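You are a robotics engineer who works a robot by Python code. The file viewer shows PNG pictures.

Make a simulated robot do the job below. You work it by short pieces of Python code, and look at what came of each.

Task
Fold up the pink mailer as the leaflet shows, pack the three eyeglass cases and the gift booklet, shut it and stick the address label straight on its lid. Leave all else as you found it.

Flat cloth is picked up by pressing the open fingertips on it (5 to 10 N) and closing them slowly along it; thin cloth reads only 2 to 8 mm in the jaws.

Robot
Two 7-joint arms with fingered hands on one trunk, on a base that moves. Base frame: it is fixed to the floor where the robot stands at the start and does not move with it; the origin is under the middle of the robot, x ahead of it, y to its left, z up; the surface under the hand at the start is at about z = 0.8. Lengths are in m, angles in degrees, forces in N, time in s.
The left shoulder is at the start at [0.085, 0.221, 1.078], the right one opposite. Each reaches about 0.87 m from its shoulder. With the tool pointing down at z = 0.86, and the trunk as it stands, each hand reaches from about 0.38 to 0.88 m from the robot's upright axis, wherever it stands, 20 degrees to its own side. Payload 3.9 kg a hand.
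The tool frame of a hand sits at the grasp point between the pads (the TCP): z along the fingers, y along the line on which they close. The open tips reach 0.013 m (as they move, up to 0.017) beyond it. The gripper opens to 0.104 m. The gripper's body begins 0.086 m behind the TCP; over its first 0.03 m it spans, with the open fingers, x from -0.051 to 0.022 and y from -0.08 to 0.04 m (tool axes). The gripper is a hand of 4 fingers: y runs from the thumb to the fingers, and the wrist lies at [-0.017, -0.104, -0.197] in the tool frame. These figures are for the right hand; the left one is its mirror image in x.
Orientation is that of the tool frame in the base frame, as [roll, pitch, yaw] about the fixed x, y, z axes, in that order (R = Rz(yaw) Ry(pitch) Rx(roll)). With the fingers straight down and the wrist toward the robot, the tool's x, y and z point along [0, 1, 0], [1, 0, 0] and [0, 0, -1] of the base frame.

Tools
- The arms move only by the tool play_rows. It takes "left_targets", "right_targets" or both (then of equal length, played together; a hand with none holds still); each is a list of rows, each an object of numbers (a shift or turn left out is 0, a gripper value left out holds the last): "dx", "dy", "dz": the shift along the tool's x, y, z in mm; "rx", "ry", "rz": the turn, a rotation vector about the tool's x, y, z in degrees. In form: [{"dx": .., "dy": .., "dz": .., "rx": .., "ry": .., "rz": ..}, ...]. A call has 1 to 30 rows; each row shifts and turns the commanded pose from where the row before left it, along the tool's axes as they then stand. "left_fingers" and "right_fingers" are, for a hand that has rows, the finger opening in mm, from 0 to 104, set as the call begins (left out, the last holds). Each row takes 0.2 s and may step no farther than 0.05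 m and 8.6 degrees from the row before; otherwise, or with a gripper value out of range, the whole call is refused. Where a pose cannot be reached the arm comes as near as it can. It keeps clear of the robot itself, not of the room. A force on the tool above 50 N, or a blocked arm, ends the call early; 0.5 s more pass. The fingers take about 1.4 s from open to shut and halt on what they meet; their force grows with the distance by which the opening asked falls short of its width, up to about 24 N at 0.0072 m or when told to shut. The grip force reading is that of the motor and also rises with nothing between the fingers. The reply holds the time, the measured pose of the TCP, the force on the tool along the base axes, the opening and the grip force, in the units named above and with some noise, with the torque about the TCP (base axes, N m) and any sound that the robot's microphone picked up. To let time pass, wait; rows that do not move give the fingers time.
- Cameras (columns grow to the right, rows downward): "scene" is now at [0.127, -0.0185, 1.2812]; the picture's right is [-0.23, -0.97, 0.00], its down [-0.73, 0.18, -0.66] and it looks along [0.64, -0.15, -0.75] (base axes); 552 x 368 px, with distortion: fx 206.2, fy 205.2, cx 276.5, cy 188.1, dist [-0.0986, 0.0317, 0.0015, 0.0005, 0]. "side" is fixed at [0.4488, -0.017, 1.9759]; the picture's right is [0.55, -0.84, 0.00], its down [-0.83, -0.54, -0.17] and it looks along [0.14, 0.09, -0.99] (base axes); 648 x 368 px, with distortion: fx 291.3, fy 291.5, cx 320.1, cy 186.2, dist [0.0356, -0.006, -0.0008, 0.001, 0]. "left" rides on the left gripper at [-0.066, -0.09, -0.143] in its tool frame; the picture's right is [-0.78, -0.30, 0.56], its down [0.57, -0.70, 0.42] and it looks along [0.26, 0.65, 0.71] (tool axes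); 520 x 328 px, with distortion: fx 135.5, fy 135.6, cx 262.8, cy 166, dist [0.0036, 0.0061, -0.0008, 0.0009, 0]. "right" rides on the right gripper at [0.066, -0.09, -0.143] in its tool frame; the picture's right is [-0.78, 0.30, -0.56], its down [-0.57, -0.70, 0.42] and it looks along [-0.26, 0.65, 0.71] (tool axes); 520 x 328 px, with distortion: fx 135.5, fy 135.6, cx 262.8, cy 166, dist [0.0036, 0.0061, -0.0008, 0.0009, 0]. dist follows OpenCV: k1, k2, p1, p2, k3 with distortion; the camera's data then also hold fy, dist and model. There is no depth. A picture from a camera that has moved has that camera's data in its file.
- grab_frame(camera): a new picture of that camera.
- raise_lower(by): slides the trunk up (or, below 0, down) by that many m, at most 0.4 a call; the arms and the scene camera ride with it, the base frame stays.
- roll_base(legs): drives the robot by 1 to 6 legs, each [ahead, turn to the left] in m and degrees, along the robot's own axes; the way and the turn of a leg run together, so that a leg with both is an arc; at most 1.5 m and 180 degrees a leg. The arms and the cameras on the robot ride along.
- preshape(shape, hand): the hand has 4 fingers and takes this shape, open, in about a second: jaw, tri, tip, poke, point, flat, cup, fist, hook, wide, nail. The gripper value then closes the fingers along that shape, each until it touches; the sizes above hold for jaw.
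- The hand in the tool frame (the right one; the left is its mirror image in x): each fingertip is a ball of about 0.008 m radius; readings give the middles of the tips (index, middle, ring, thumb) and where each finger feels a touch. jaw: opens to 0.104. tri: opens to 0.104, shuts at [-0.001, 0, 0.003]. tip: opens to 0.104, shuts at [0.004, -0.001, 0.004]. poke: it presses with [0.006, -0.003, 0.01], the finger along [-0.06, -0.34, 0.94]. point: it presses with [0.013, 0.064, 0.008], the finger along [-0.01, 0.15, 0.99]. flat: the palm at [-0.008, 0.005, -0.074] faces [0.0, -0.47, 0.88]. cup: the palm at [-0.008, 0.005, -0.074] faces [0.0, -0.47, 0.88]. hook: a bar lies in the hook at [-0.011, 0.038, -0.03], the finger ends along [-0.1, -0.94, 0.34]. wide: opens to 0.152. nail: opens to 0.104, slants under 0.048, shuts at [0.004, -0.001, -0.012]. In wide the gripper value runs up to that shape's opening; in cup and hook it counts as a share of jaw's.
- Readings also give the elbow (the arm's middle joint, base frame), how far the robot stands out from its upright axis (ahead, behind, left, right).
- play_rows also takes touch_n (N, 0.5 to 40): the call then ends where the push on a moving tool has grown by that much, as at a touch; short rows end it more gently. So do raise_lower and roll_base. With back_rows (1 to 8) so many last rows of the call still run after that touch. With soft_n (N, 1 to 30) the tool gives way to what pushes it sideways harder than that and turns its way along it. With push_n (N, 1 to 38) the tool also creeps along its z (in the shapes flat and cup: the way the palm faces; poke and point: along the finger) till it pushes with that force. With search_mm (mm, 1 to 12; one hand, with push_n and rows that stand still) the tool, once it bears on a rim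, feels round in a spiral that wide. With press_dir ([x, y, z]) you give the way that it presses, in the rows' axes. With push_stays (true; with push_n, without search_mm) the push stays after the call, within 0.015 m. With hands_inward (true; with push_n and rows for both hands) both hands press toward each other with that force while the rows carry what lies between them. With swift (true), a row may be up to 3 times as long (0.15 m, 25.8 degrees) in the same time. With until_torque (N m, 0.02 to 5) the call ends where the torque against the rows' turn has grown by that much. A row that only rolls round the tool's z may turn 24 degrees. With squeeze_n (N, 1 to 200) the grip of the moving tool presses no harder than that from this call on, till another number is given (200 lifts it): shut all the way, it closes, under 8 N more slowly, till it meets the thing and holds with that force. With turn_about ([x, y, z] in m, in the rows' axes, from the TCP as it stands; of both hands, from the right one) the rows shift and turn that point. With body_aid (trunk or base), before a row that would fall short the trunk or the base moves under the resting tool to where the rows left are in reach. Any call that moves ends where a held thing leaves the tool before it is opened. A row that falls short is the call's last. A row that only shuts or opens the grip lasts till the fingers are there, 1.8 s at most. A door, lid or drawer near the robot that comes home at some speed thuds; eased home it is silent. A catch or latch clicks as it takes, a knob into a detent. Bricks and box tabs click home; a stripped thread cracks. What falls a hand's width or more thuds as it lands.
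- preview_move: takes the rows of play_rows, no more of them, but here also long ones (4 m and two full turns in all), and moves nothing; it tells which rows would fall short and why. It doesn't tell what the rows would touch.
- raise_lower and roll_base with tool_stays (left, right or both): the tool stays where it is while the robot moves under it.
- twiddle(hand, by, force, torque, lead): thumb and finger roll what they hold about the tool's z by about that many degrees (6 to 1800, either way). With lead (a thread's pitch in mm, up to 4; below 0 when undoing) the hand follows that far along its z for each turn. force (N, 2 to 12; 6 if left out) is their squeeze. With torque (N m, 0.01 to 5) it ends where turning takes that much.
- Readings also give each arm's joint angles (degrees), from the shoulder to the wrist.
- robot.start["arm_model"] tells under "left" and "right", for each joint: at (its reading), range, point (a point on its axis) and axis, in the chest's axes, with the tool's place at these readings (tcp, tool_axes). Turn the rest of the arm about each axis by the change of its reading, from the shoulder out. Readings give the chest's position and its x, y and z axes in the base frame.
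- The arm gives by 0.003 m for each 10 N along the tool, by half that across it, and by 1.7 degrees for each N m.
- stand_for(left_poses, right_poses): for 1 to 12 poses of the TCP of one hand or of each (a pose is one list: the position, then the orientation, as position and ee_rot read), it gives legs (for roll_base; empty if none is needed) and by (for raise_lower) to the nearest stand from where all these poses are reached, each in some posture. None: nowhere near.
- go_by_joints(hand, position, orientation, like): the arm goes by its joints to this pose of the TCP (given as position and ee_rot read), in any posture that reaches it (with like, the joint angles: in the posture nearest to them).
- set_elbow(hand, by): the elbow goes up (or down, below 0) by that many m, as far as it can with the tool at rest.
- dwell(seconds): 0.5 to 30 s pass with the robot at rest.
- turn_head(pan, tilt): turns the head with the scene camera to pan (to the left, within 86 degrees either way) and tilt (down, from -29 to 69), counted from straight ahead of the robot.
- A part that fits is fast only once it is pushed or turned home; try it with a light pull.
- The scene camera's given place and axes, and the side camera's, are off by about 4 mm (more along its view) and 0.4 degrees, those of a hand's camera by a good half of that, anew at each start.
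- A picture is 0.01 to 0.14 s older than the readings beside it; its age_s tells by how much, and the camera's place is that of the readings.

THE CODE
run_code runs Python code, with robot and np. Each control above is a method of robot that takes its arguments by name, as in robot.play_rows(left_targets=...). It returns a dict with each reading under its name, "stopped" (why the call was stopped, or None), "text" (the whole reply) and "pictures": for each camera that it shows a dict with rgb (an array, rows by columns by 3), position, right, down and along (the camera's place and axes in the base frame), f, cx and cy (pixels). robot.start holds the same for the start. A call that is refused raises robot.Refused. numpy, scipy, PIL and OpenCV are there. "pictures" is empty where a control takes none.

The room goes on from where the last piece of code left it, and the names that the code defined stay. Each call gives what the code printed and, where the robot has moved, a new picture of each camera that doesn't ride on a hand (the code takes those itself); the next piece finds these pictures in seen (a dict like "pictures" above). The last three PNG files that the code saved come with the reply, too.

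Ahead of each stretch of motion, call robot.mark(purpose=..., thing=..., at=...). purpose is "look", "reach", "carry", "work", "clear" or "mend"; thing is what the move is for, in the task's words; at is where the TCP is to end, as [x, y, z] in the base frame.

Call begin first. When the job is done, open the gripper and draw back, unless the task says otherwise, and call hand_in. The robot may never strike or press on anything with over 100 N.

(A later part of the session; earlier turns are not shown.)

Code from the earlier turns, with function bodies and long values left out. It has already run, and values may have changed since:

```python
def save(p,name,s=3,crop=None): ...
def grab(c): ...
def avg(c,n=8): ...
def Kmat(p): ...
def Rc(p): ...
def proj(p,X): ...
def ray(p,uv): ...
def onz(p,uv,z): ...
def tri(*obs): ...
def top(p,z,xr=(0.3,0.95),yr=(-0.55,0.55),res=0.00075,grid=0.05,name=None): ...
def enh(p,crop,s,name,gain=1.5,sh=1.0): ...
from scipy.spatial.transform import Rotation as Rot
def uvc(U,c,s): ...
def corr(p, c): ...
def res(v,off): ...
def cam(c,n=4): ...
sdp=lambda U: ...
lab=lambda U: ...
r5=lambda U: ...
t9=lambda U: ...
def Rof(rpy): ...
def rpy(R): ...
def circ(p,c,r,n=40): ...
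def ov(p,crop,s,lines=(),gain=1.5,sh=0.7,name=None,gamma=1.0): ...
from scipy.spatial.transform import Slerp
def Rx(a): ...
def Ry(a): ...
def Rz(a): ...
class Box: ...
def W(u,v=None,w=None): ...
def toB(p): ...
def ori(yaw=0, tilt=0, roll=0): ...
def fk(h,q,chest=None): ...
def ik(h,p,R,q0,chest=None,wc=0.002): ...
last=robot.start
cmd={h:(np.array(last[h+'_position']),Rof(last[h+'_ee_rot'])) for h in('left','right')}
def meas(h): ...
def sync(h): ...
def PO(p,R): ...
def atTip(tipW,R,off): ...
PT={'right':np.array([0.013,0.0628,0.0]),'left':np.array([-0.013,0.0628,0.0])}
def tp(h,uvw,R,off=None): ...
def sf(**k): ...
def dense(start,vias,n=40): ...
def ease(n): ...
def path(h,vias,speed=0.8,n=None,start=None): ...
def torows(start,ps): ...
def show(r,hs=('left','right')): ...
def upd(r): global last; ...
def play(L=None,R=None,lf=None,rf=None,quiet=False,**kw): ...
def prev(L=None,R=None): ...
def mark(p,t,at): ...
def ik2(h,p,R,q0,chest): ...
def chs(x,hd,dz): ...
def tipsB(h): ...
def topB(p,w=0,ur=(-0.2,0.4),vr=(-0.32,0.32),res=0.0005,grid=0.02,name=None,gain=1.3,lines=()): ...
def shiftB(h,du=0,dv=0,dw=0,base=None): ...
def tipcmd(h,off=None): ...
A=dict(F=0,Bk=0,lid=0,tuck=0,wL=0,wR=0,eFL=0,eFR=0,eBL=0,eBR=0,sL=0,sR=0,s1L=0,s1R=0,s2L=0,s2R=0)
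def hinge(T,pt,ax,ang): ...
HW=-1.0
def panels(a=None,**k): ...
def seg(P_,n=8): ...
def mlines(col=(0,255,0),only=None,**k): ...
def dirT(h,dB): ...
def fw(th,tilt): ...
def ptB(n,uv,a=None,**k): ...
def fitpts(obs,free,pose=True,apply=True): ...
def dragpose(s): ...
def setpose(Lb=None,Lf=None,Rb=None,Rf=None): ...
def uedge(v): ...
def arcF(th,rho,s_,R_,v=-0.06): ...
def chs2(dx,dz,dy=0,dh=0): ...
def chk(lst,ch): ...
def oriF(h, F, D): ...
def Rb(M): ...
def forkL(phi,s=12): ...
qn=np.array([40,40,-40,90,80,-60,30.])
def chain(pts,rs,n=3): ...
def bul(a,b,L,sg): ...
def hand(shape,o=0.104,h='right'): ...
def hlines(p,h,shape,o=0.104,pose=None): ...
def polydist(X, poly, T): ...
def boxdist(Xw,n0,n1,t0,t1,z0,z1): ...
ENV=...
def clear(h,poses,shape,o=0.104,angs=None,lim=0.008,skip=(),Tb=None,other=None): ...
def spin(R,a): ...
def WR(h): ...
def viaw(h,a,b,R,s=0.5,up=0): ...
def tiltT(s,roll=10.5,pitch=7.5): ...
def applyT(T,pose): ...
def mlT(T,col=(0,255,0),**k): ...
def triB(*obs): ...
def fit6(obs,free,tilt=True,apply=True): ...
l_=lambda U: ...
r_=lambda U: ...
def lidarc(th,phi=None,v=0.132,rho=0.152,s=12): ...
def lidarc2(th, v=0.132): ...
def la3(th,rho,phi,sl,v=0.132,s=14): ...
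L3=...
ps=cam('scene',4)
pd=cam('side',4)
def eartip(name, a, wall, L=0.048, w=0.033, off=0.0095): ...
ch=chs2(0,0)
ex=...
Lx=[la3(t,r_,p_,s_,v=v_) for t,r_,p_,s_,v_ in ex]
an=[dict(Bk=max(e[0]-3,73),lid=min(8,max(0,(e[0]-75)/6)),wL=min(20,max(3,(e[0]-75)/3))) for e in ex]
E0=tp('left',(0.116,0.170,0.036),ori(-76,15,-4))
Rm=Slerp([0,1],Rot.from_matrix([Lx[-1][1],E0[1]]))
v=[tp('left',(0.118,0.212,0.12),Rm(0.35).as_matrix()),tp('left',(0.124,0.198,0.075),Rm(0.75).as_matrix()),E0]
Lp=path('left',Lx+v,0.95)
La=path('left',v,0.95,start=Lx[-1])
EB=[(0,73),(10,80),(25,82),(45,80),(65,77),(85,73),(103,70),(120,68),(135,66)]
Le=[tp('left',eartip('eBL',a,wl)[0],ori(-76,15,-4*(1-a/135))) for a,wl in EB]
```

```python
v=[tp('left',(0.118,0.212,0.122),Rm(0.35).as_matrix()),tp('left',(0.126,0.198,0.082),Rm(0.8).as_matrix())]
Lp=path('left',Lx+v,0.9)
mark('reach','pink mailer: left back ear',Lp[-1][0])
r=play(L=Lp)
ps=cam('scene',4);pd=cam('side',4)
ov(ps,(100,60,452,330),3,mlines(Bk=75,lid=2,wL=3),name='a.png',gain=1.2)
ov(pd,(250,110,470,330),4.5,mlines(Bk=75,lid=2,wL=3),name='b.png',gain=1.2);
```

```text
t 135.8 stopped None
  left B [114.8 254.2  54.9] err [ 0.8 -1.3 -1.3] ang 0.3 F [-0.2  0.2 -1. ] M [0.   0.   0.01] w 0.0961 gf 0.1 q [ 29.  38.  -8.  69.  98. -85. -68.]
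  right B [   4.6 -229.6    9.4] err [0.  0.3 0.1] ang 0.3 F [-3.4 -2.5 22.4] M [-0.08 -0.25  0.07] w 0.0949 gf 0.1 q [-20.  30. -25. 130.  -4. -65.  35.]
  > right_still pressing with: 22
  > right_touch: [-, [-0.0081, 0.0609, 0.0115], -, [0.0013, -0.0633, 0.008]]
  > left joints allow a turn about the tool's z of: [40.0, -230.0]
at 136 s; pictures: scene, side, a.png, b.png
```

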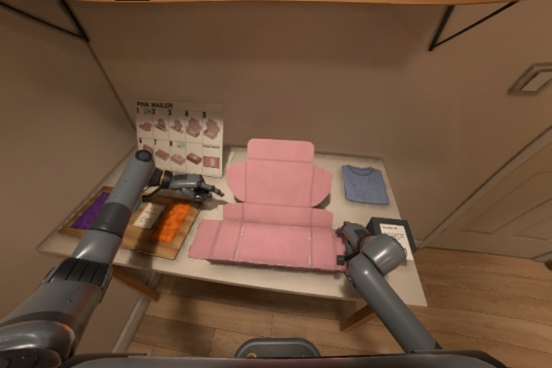

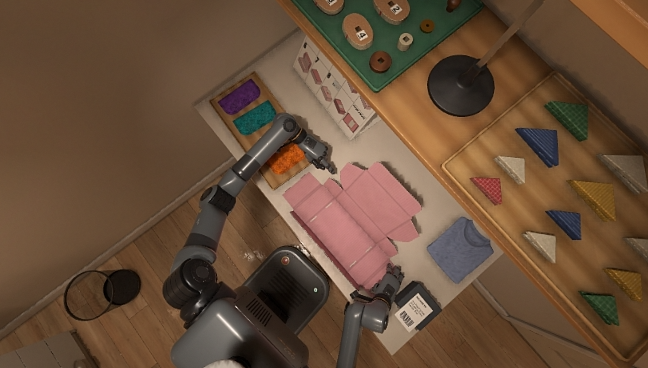

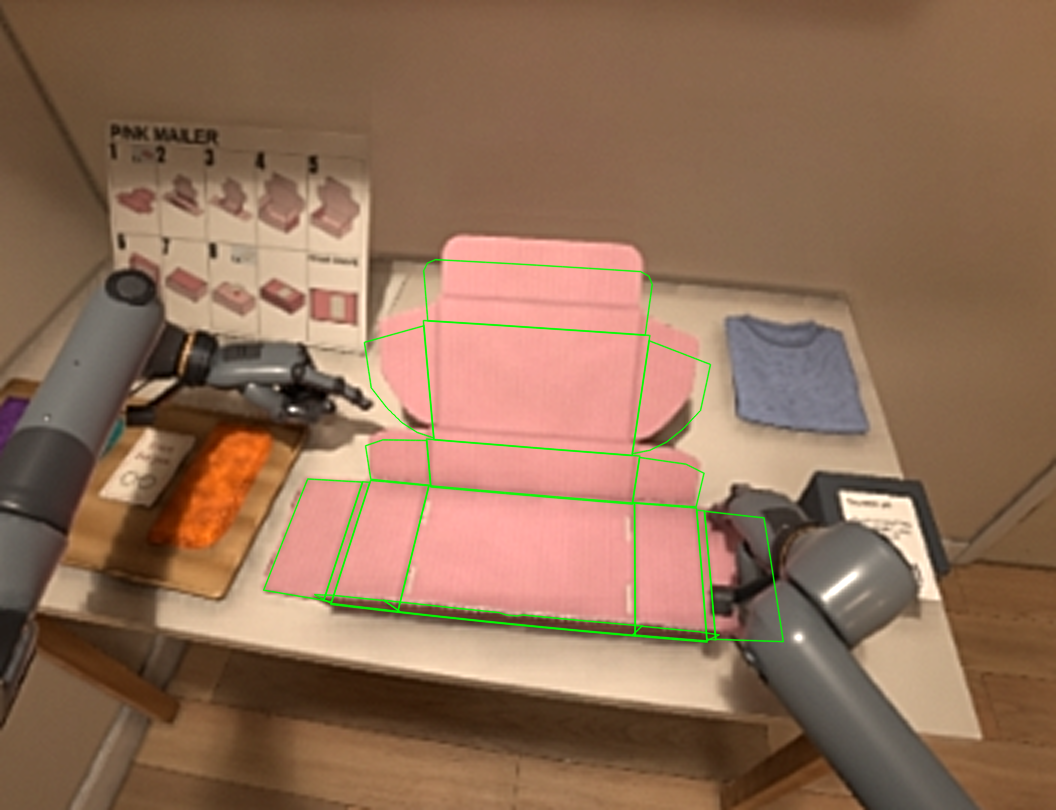

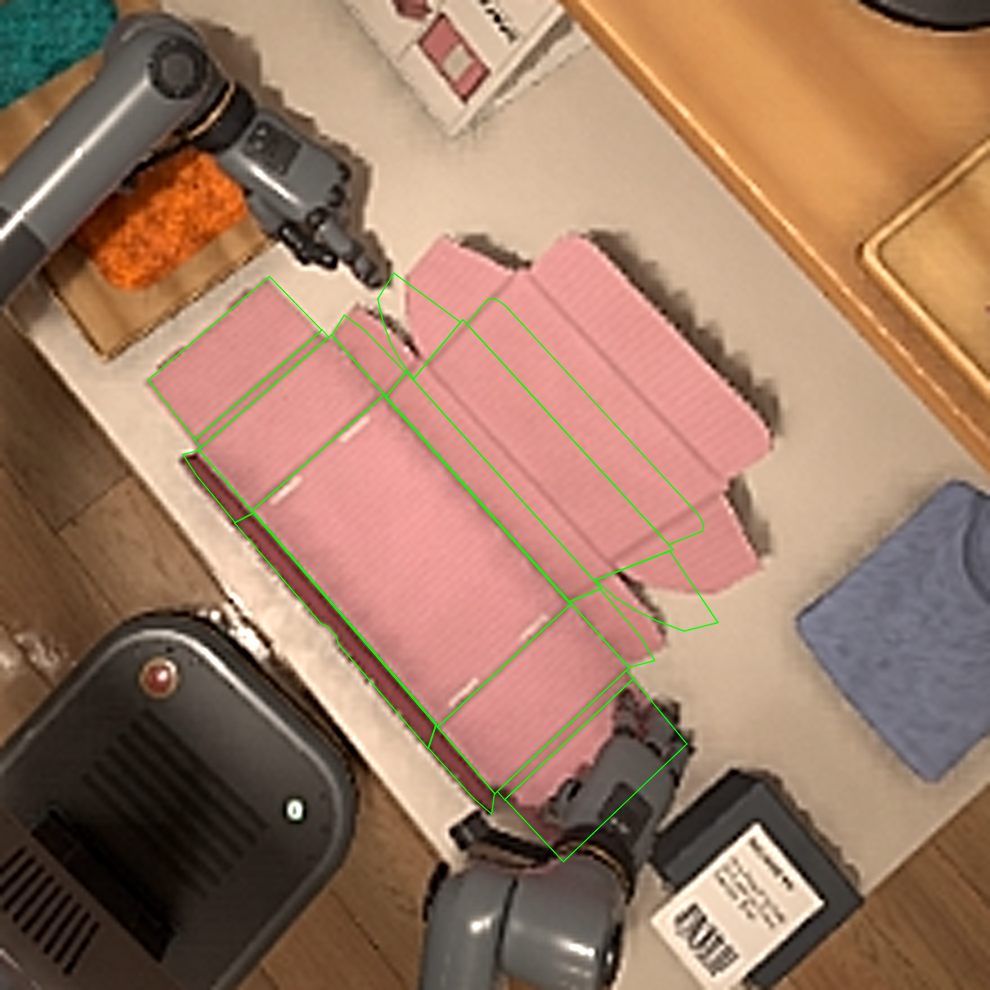

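```python
cs=(100,60);cd=(250,110)
obs=[(ps,'wL',(277,175),uvc((381,322),cs,3)),(ps,'wR',(277,-175),uvc((697,339),cs,3)),(pd,'wL',(277,175),uvc((445,236),cd,4.5)),(pd,'wR',(277,-175),uvc((760,564),cd,4.5)),
(pd,'lid',(305,111.5),uvc((527,272),cd,4.5)),(pd,'lid',(305,-111.5),uvc((727,488),cd,4.5)),(pd,'Bk',(151.5,-116),uvc((616,571),cd,4.5)),(pd,'Bk',(151.5,116),uvc((420,359),cd,4.5))]
A.update(Bk=58,lid=0,wL=0)
fitpts(obs,['Bk','lid','wL','wR'],pose=False)
ov(ps,(100,60,452,330),3,mlines(),name='a.png',gain=1.2)
ov(pd,(250,110,470,330),4.5,mlines(),name='b.png',gain=1.2);
```

```text
du,dv,dyaw [-0.  0.  0.] {'Bk': np.float64(59.0), 'lid': np.float64(-2.1), 'wL': np.float64(9.3), 'wR': np.float64(-3.2)} res [ 0.3 -0.1  0.8  0.6 -0.4 -0.2  1.3  0.3 -0.7 -0.7  0.3  0.2 -1.  -0.4  1.   0.7]
at 136 s; pictures: a.png, b.png
```

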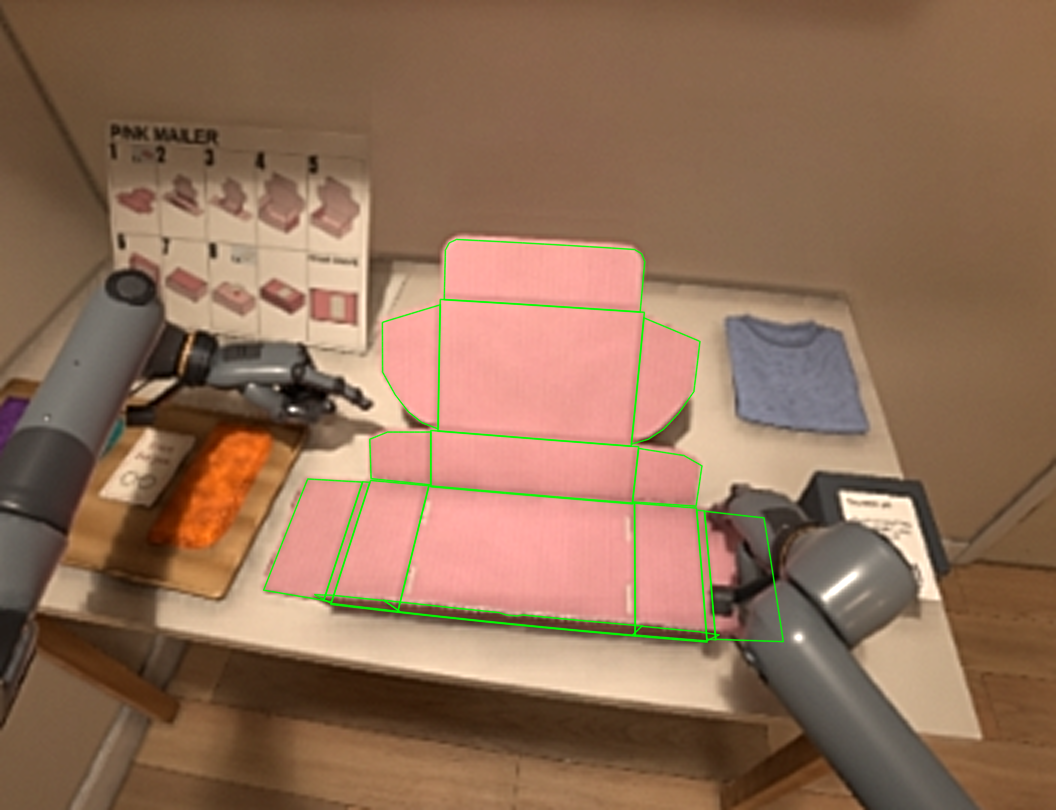

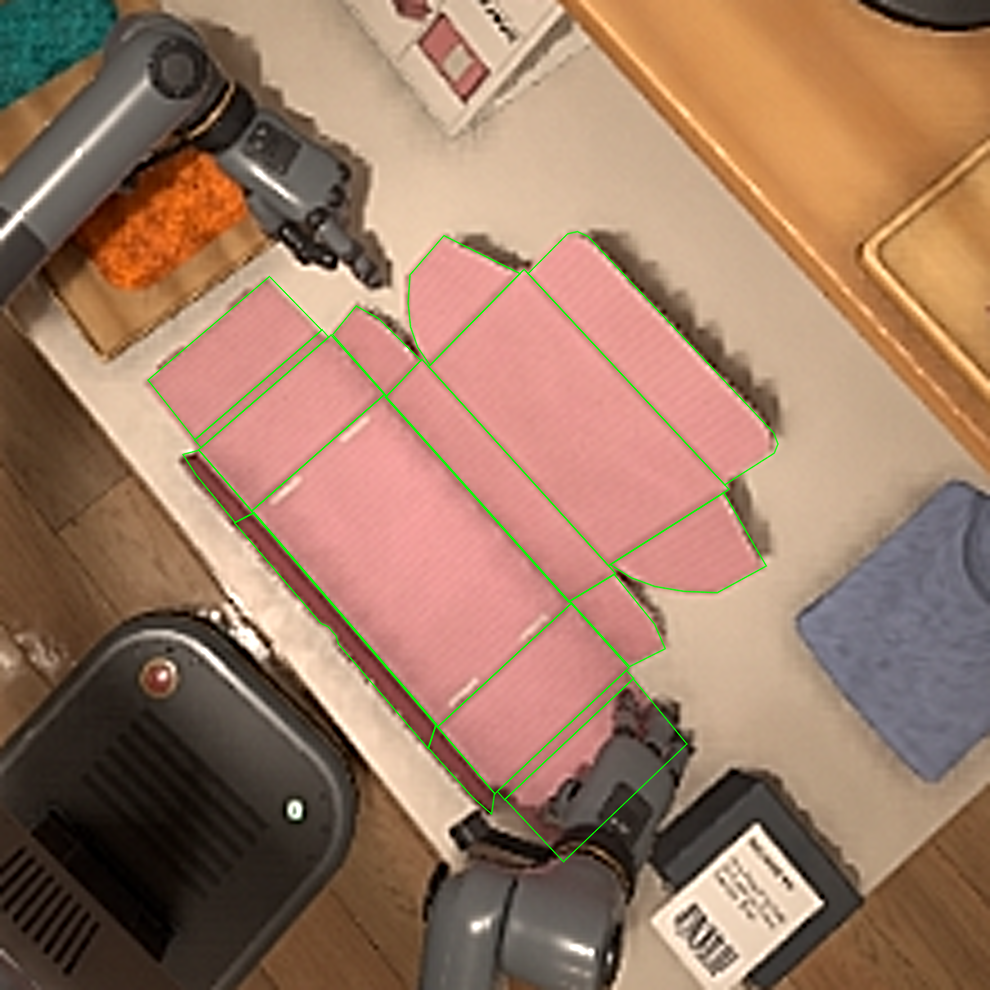

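```python
A.update(wL=6,wR=0)
def earh(name,a,wall,h,L=0.048,off=0.0085):
    k={name:a,('F' if name[1]=='F' else 'Bk'):wall}
    su=-1 if name[1]=='F' else 1; sv=1 if name[2]=='L' else -1
    return ptB(name,(su*(79+h),sv*(120+L*1000),-2-off*1000),**k)
EB=[(10,86,36),(25,83,33),(45,76,29),(65,68,26),(85,62,24),(103,58,23),(120,55,23),(137,53,23)]
for a,wl,h in EB: print(a,np.round(earh('eBL',a,wl,h)*1000))
Le=[tp('left',earh('eBL',a,wl,h),ori(-76,15,-4*(1-a/135))) for a,wl,h in EB]
clear('left',Le,'point',angs=[dict(Bk=wl,lid=0,wL=5,eBL=a) for a,wl,h in EB],lim=0.008)
va=[tp('left',(0.131,0.181,0.05),ori(-76,17,-4)),tp('left',(0.124,0.171,0.037),ori(-76,15,-4)),tp('left',(0.105,0.169,0.036),ori(-76,15,-4))]
La=path('left',va[:2],0.5)
clear('left',La,'point',lim=0.01)
prev(L=path('left',va+Le,0.3))
```

```text
10 [ 83. 169.  35.]
25 [ 71. 168.  33.]
45 [ 60. 161.  34.]
65 [ 52. 149.  38.]
85 [ 49. 134.  42.]
103 [ 50. 118.  44.]
120 [ 54. 104.  44.]
137 [61. 91. 41.]
    left ('index', 'eBL') [(0, -1), (1, 1), (2, 1), (3, 1), (4, 1), (5, 1), (6, 1), (7, 1)]
    left ('thumb', 'eBL') [(0, 3), (1, 8)]
    left ('index', 'eBL') [(3, 3)]
    left ('thumb', 'eBL') [(3, 6)]
every row is in reach
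left fingertips at the last pose, as now bent (base frame): [[0.594, -0.011, 0.843], [0.62, 0.071, 0.879], [0.639, 0.074, 0.883], [0.589, 0.028, 0.859]]
at 136 s; pictures: scene, side
```

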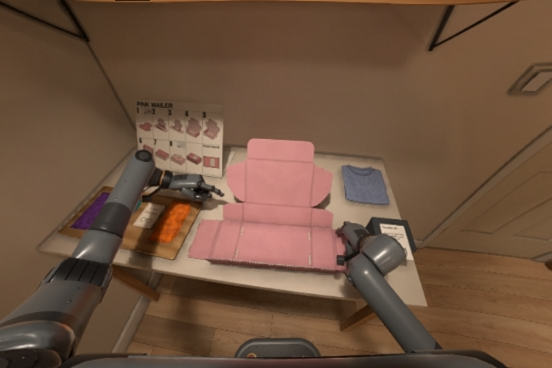

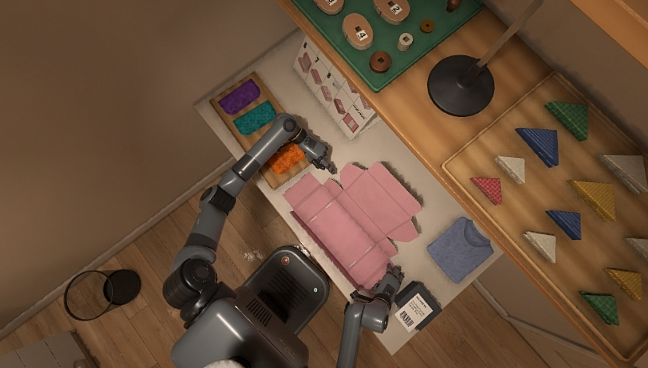

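```python
Lp=path('left',va+Le[:5],0.36)
mark('work','pink mailer: left back ear in',Lp[-1][0])
r=play(L=Lp);print(len(Lp))
ps=cam('scene',4);pd=cam('side',4);pl=cam('left',3)
ov(ps,(160,130,340,290),6,mlines(Bk=62,eBL=85),name='a.png',gain=1.2)
ov(pd,(260,140,380,260),8,mlines(Bk=62,eBL=85),name='b.png',gain=1.2)
ov(pl,(100,40,420,328),3,mlines(Bk=62,eBL=85),name='c.png',gain=1.2);
```

```text
t 138.5 stopped None
  left B [ 48.3 195.5  24.3] err [ 1.9 -0.  -1.4] ang 0.3 F [0.7 0.8 0.1] M [ 0.   -0.01  0.04] w 0.0961 gf 0.0 q [ 13.  40. -13.  97.  90. -76. -65.]
  right B [   5.4 -228.1   10.2] err [0.8 1.8 0.9] ang 0.1 F [-0.2 -2.1 21.3] M [-0.05 -0.18 -0.1 ] w 0.0997 gf 0.8 q [-20.  30. -25. 130.  -4. -65.  35.]
  > left_touch: [[-0.0174, 0.0674, 0.0057], -, -, -]
  > right_still pressing with: 22
  > right_touch: [[0.012, 0.0535, 0.0105], [-0.0074, 0.0593, 0.0119], -, [0.0001, -0.06, 0.0067]]
  > left joints allow a turn about the tool's z of: [140.0, -170.0]
11
at 138 s; pictures: scene, side, a.png, b.png, c.png
```

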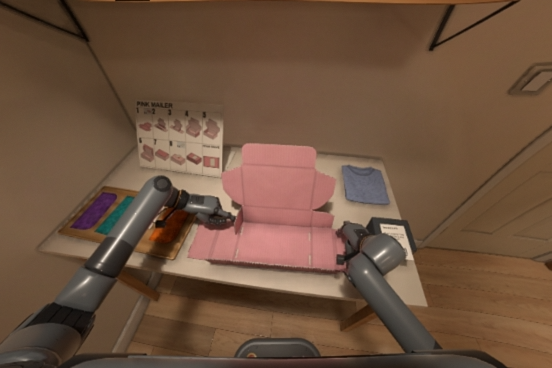

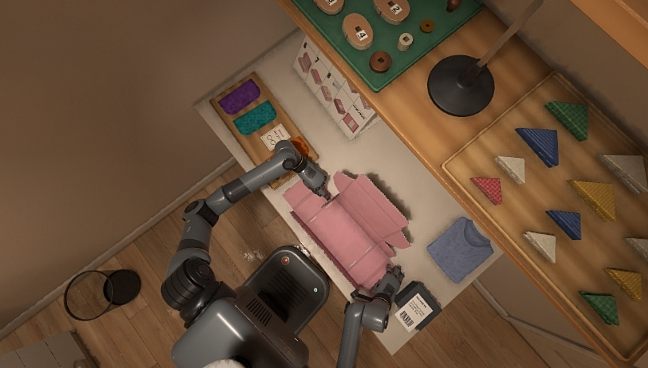

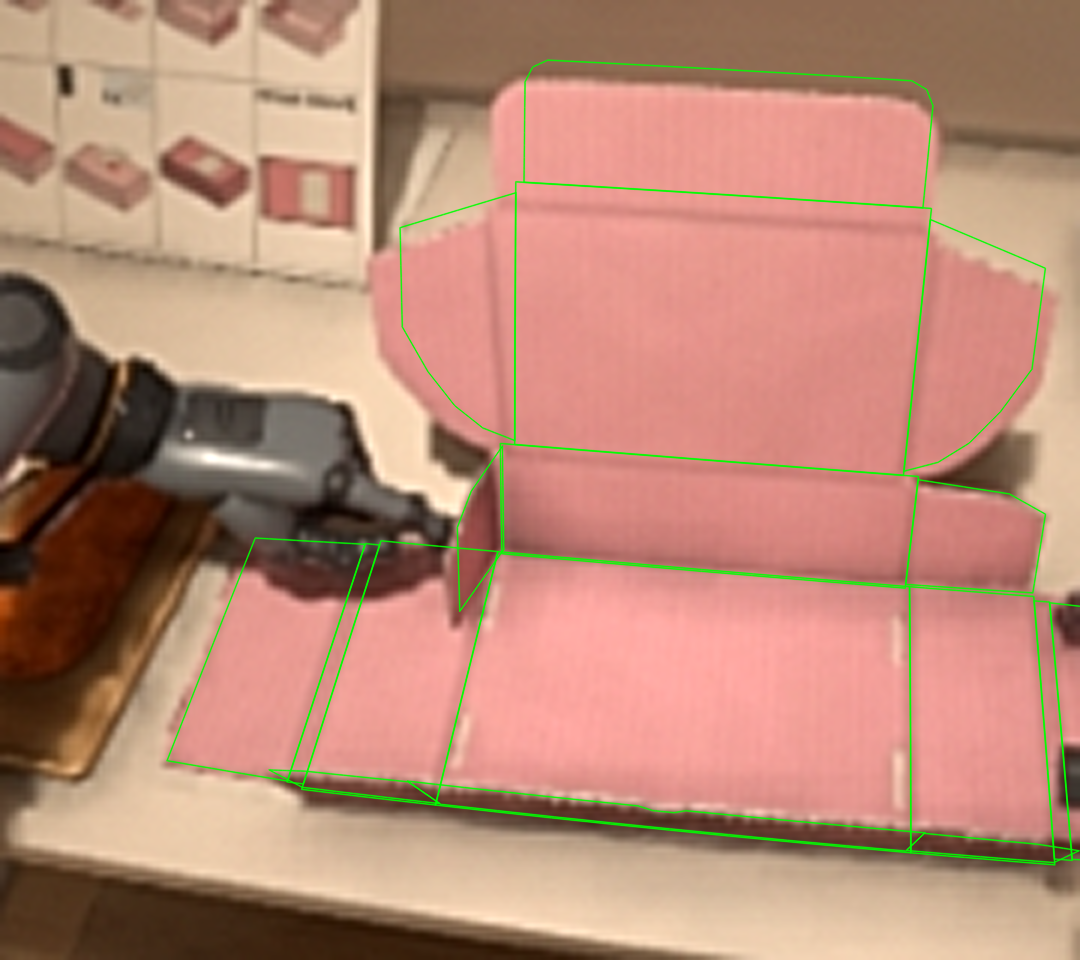

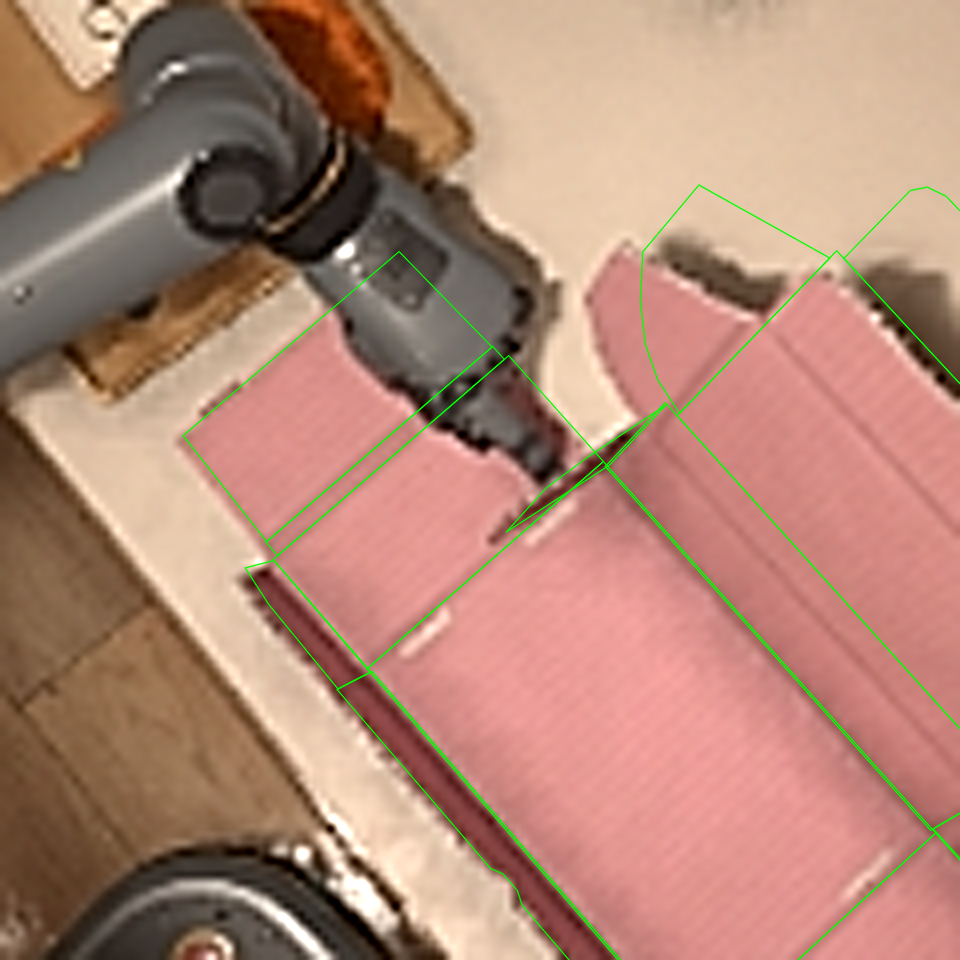

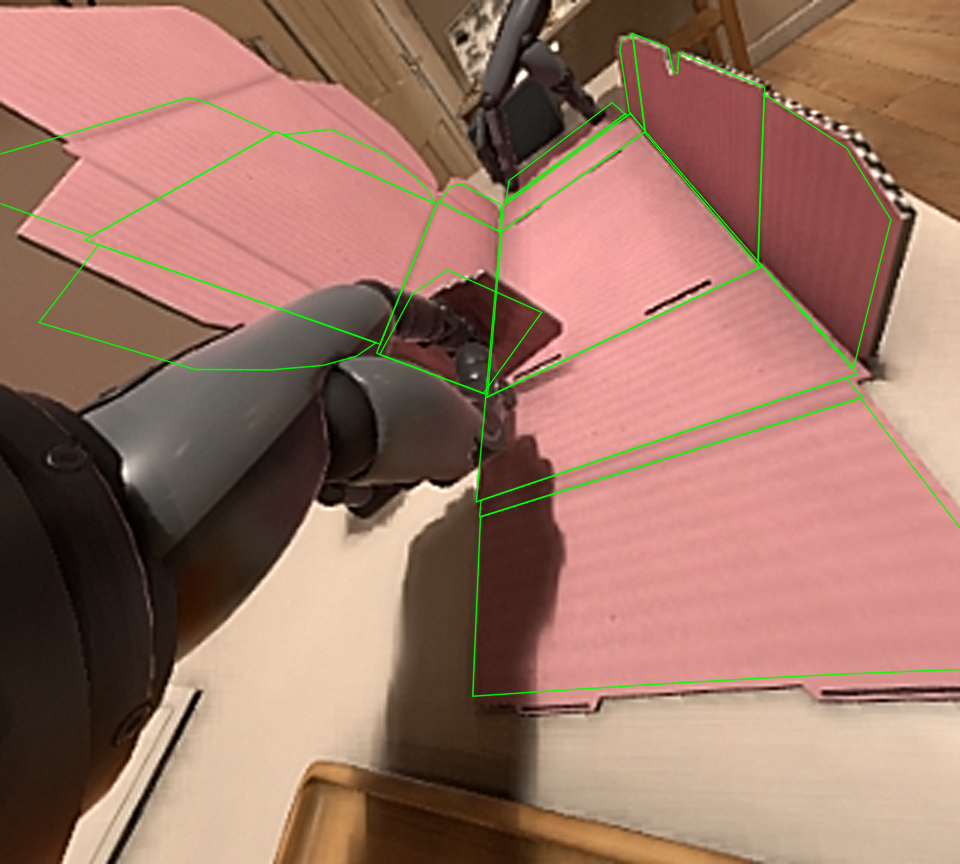

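```python
EB2=[(100,74,31),(115,70,28),(128,66,26),(139,62,25)]
Le2=[tp('left',earh('eBL',a,wl,h),ori(-76,15,-1*(1-a/139))) for a,wl,h in EB2]
print([np.round(earh('eBL',a,wl,h)*1000) for a,wl,h in EB2])
Lp=path('left',Le2,0.3)
mark('work','pink mailer: left back ear in',Lp[-1][0])
r=play(L=Lp);print(len(Lp))
ps=cam('scene',4);pd=cam('side',4);pl=cam('left',3)
ov(ps,(160,130,340,290),6,mlines(Bk=62,eBL=135),name='a.png',gain=1.2)
ov(pd,(260,140,380,260),8,mlines(Bk=62,eBL=135),name='b.png',gain=1.2)
ov(pl,(100,40,420,328),3,mlines(Bk=62,eBL=135),name='c.png',gain=1.2);
```

```text
[array([ 41., 121.,  42.]), array([ 44., 108.,  42.]), array([50., 98., 41.]), array([57., 90., 39.])]
t 140.0 stopped None
  left B [ 56.  151.6  22.3] err [ 1.5 -0.4 -0.7] ang 0.3 F [-0.2  1.5  1.3] M [-0.02  0.01 -0.03] w 0.0002 gf 0.1 q [ 14.  37. -17.  99.  85. -73. -61.]
  right B [   5.4 -228.1   10.2] err [0.7 1.8 0.9] ang 0.1 F [ 0.2 -0.5 20.8] M [-0.1  -0.15 -0.1 ] w 0.0997 gf 0.7 q [-20.  30. -25. 130.  -4. -65.  35.]
  > left_touch: [[-0.0097, 0.0703, 0.0053], -, -, -]
  > right_still pressing with: 22
  > right_touch: [[0.0118, 0.0533, 0.0107], [-0.0084, 0.06, 0.0127], -, [-0.0001, -0.0598, 0.0077]]
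  > left joints allow a turn about the tool's z of: [140.0, -140.0]
5
at 140 s; pictures: scene, side, a.png, b.png, c.png
```

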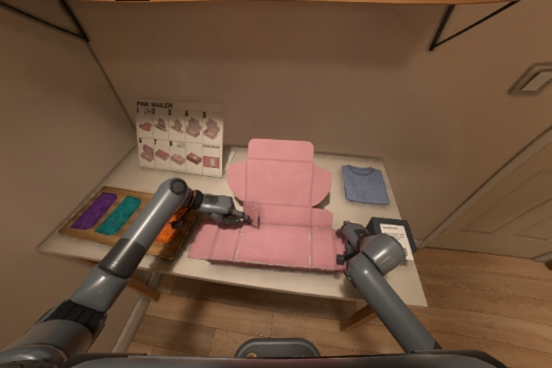

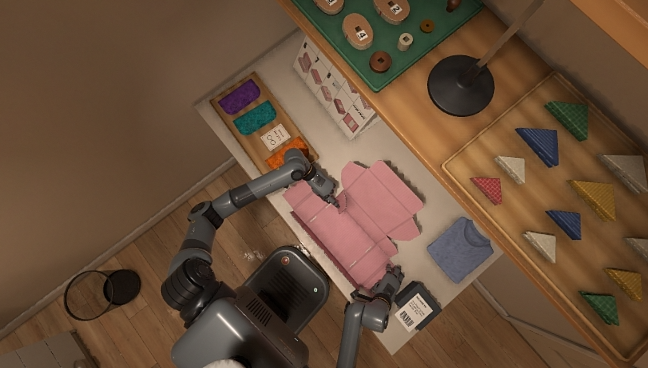

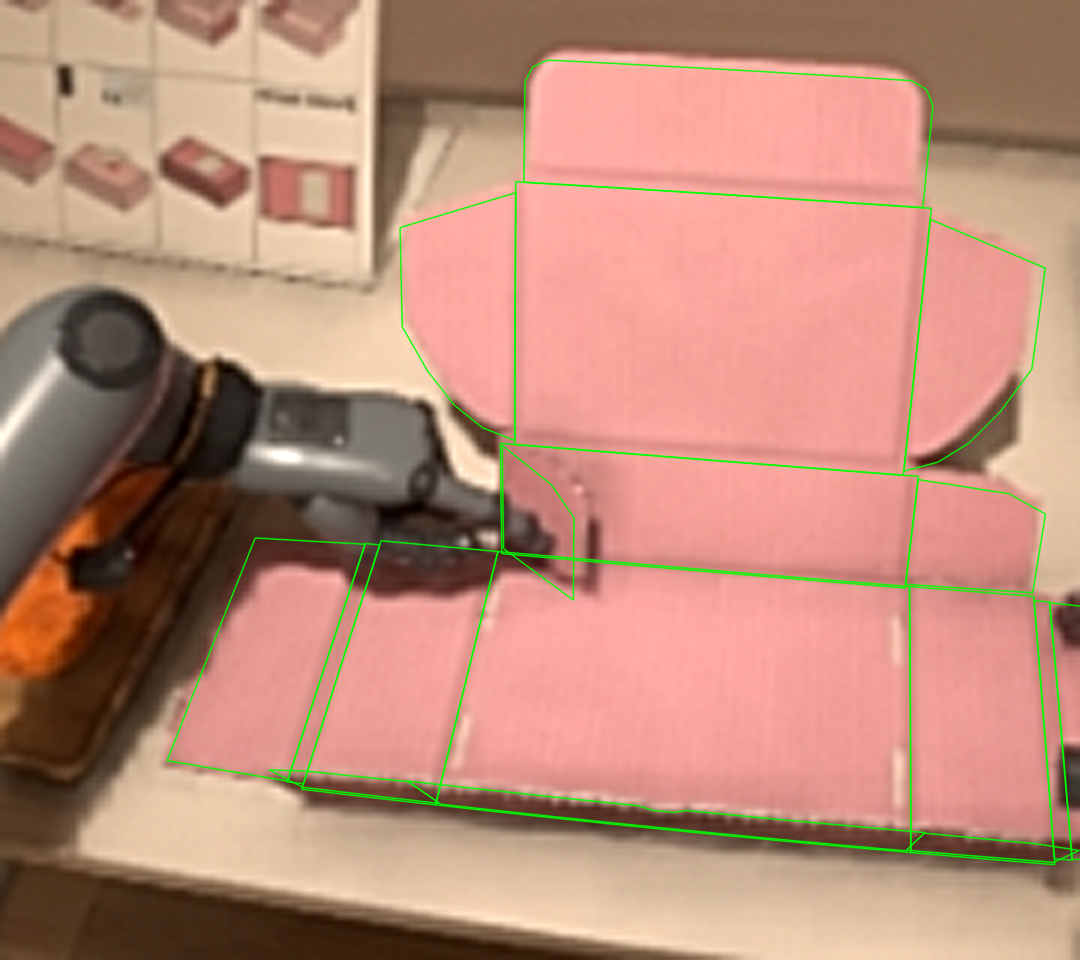

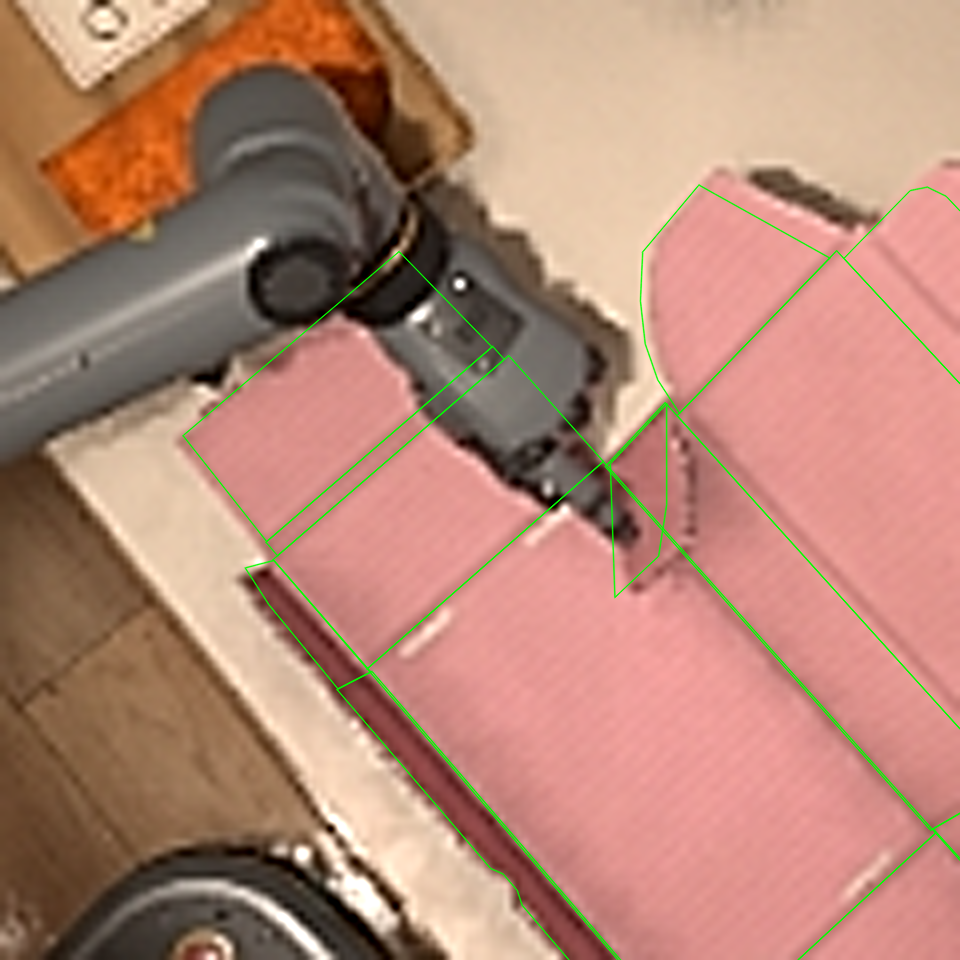

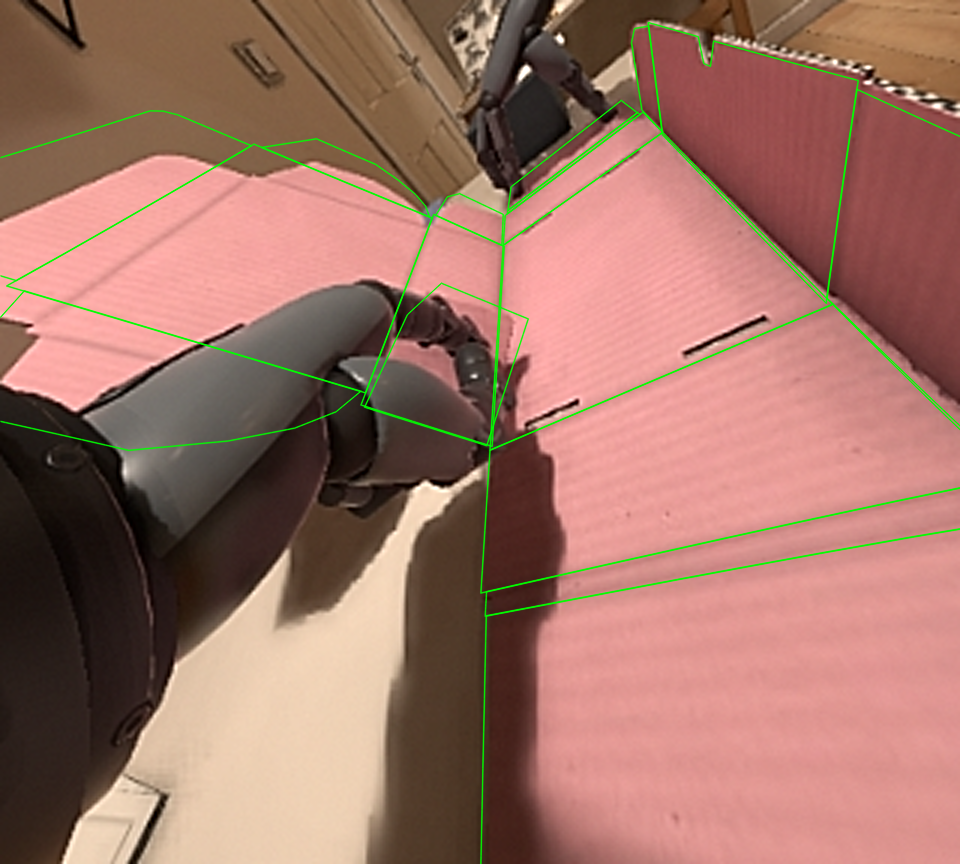

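```python
cd=(260,140)
A.update(eBL=140,Bk=57)
obs=[(pd,'eBL',(134,194),uvc((694,545),cd,8)),(pd,'eBL',(82.5,194),uvc((636,592),cd,8)),(pd,'eBL',(145,172),uvc((696,482),cd,8)),(pd,'lid',(305,111.5),uvc((852,246),cd,8)),(pd,'eFL',(-134,194),uvc((247,577),cd,8))]
fitpts(obs,['Bk','eBL','F'],pose=False)
A.update(F=74,eBL=80,Bk=59)
EF=[(8,86,34),(25,88,33),(45,86,32),(65,84,31),(85,82,30),(103,79,28),(120,75,26),(138,70,25)]
hdF=lambda a:-52-24*min(1,a/120)
Lf=[tp('left',earh('eFL',a,wl,h),ori(hdF(a),15,0)) for a,wl,h in EF]
print([np.round(earh('eFL',a,wl,h)*1000) for a,wl,h in EF])
clear('left',Lf,'point',angs=[dict(F=wl,eFL=a) for a,wl,h in EF],lim=0.008)
vb=[tp('left',(0.040,0.112,0.043),ori(-76,15)),tp('left',(0.018,0.148,0.052),ori(-73,14)),tp('left',(-0.035,0.184,0.084),ori(-64,13)),tp('left',(-0.088,0.192,0.088),ori(-56,13)),tp('left',(-0.116,0.180,0.062),ori(-52,14)),tp('left',(-0.111,0.170,0.037),ori(-52,15))]
La=path('left',vb,0.7);print(len(La))
clear('left',La,'point',lim=0.012)
prev(L=La+path('left',Lf,0.36,start=La[-1]))
```

```text
du,dv,dyaw [0. 0. 0.] {'Bk': np.float64(58.4), 'eBL': np.float64(145.7), 'F': np.float64(73.5)} res [-0.4  0.8  0.8  0.5 -0.6  2.1  0.3 -1.3 -0.7 -0.8]
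[array([-84., 169.,  33.]), array([-68., 168.,  32.]), array([-54., 161.,  33.]), array([-43., 149.,  34.]), array([-37., 134.,  35.]), array([-36., 118.,  36.]), array([-41., 104.,  36.]), array([-51.,  91.,  36.])]
    left ('index', 'eFL') [(0, 1), (1, 1), (2, 1), (3, 1), (4, 1), (5, 1), (6, 1), (7, 1)]
10
    left ('index', 'eBL') [(0, -5), (1, -7), (2, 9)]
    left ('middle', 'eBL') [(0, 9)]
    left ('thumb', 'eBL') [(0, -6)]
    left ('index', 'eFL') [(8, 11), (9, 10)]
every row is in reach
left fingertips at the last pose, as now bent (base frame): [[0.486, 0.019, 0.837], [0.512, 0.1, 0.873], [0.531, 0.104, 0.878], [0.481, 0.058, 0.854]]
at 140 s; pictures: scene, side
```

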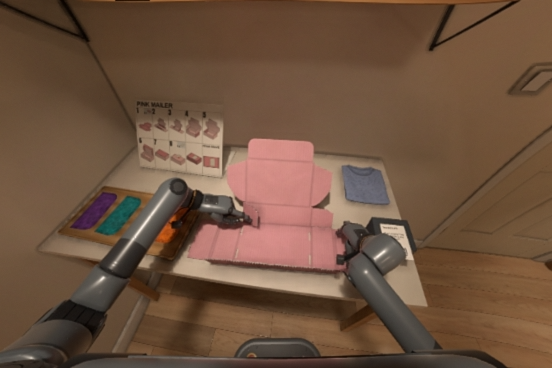

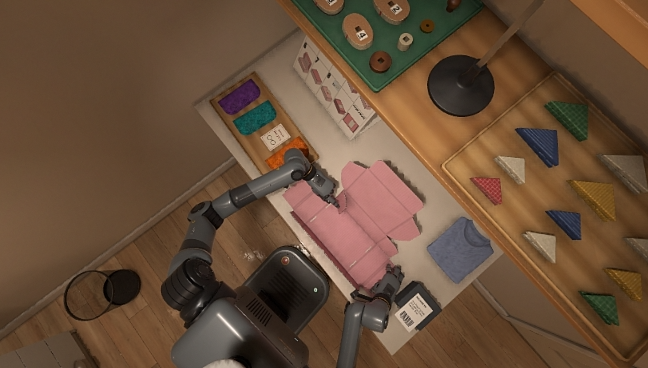

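```python
mark('reach','pink mailer: left front ear',La[-1][0])
r=play(L=La)
pd0=cam('side',3)
if not r['stopped'] and np.linalg.norm(last['left_force'])<2.5:
    Lp=path('left',Lf,0.4)
    mark('work','pink mailer: left front ear in',Lp[-1][0])
    r=play(L=Lp)
ps=cam('scene',4);pd=cam('side',4)
ov(pd0,(260,140,380,260),8,mlines(),name='a.png',gain=1.2)
ov(ps,(160,130,340,290),6,mlines(F=70,eFL=138),name='b.png',gain=1.2)
ov(pd,(260,140,380,260),8,mlines(F=70,eFL=138),name='c.png',gain=1.2);
```

```text
t 142.4 stopped None
  left B [-136.9  225.    17.1] err [ 1.2 -0.8 -3.6] ang 0.2 F [ 0.3  0.1 -0.4] M [ 0.02 -0.    0.  ] w 0.0959 gf 0.1 q [-38.  40.   6. 135.  79. -58. -56.]
  right B [   5.3 -228.    10.1] err [0.7 1.9 0.8] ang 0.2 F [-0.6 -0.6 22.5] M [-0.03 -0.18 -0.1 ] w 0.0999 gf 0.6 q [-20.  30. -25. 130.  -4. -65.  35.]
  > right_still pressing with: 22
  > right_touch: [[0.0121, 0.0532, 0.011], [-0.0073, 0.0604, 0.012], -, [-0.0011, -0.0593, 0.007]]
  > left joints allow a turn about the tool's z of: [190.0, -70.0]
t 144.9 stopped None
  left B [-51.2 151.2  18.3] err [ 1.6 -1.5 -1.3] ang 0.2 F [0.6 0.2 0.3] M [-0.01  0.03  0.05] w 0.0 gf 0.0 q [ -6.  43. -12. 120.  84. -70. -60.]
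  right B [   5.4 -227.9   10.1] err [0.8 2.  0.8] ang 0.2 F [-0.5 -3.  24.1] M [-0.08 -0.17 -0.09] w 0.0999 gf 1.2 q [-20.  30. -25. 130.  -4. -65.  35.]
  > left_touch: [[-0.018, 0.07, 0.0064], -, -, -]
  > right_still pressing with: 22
  > right_touch: [[0.0123, 0.0525, 0.0106], [-0.0081, 0.0594, 0.0122], -, [-0.0007, -0.0604, 0.0071]]
  > left joints allow a turn about the tool's z of: [170.0, -110.0]
at 145 s; pictures: scene, side, a.png, b.png, c.png
```

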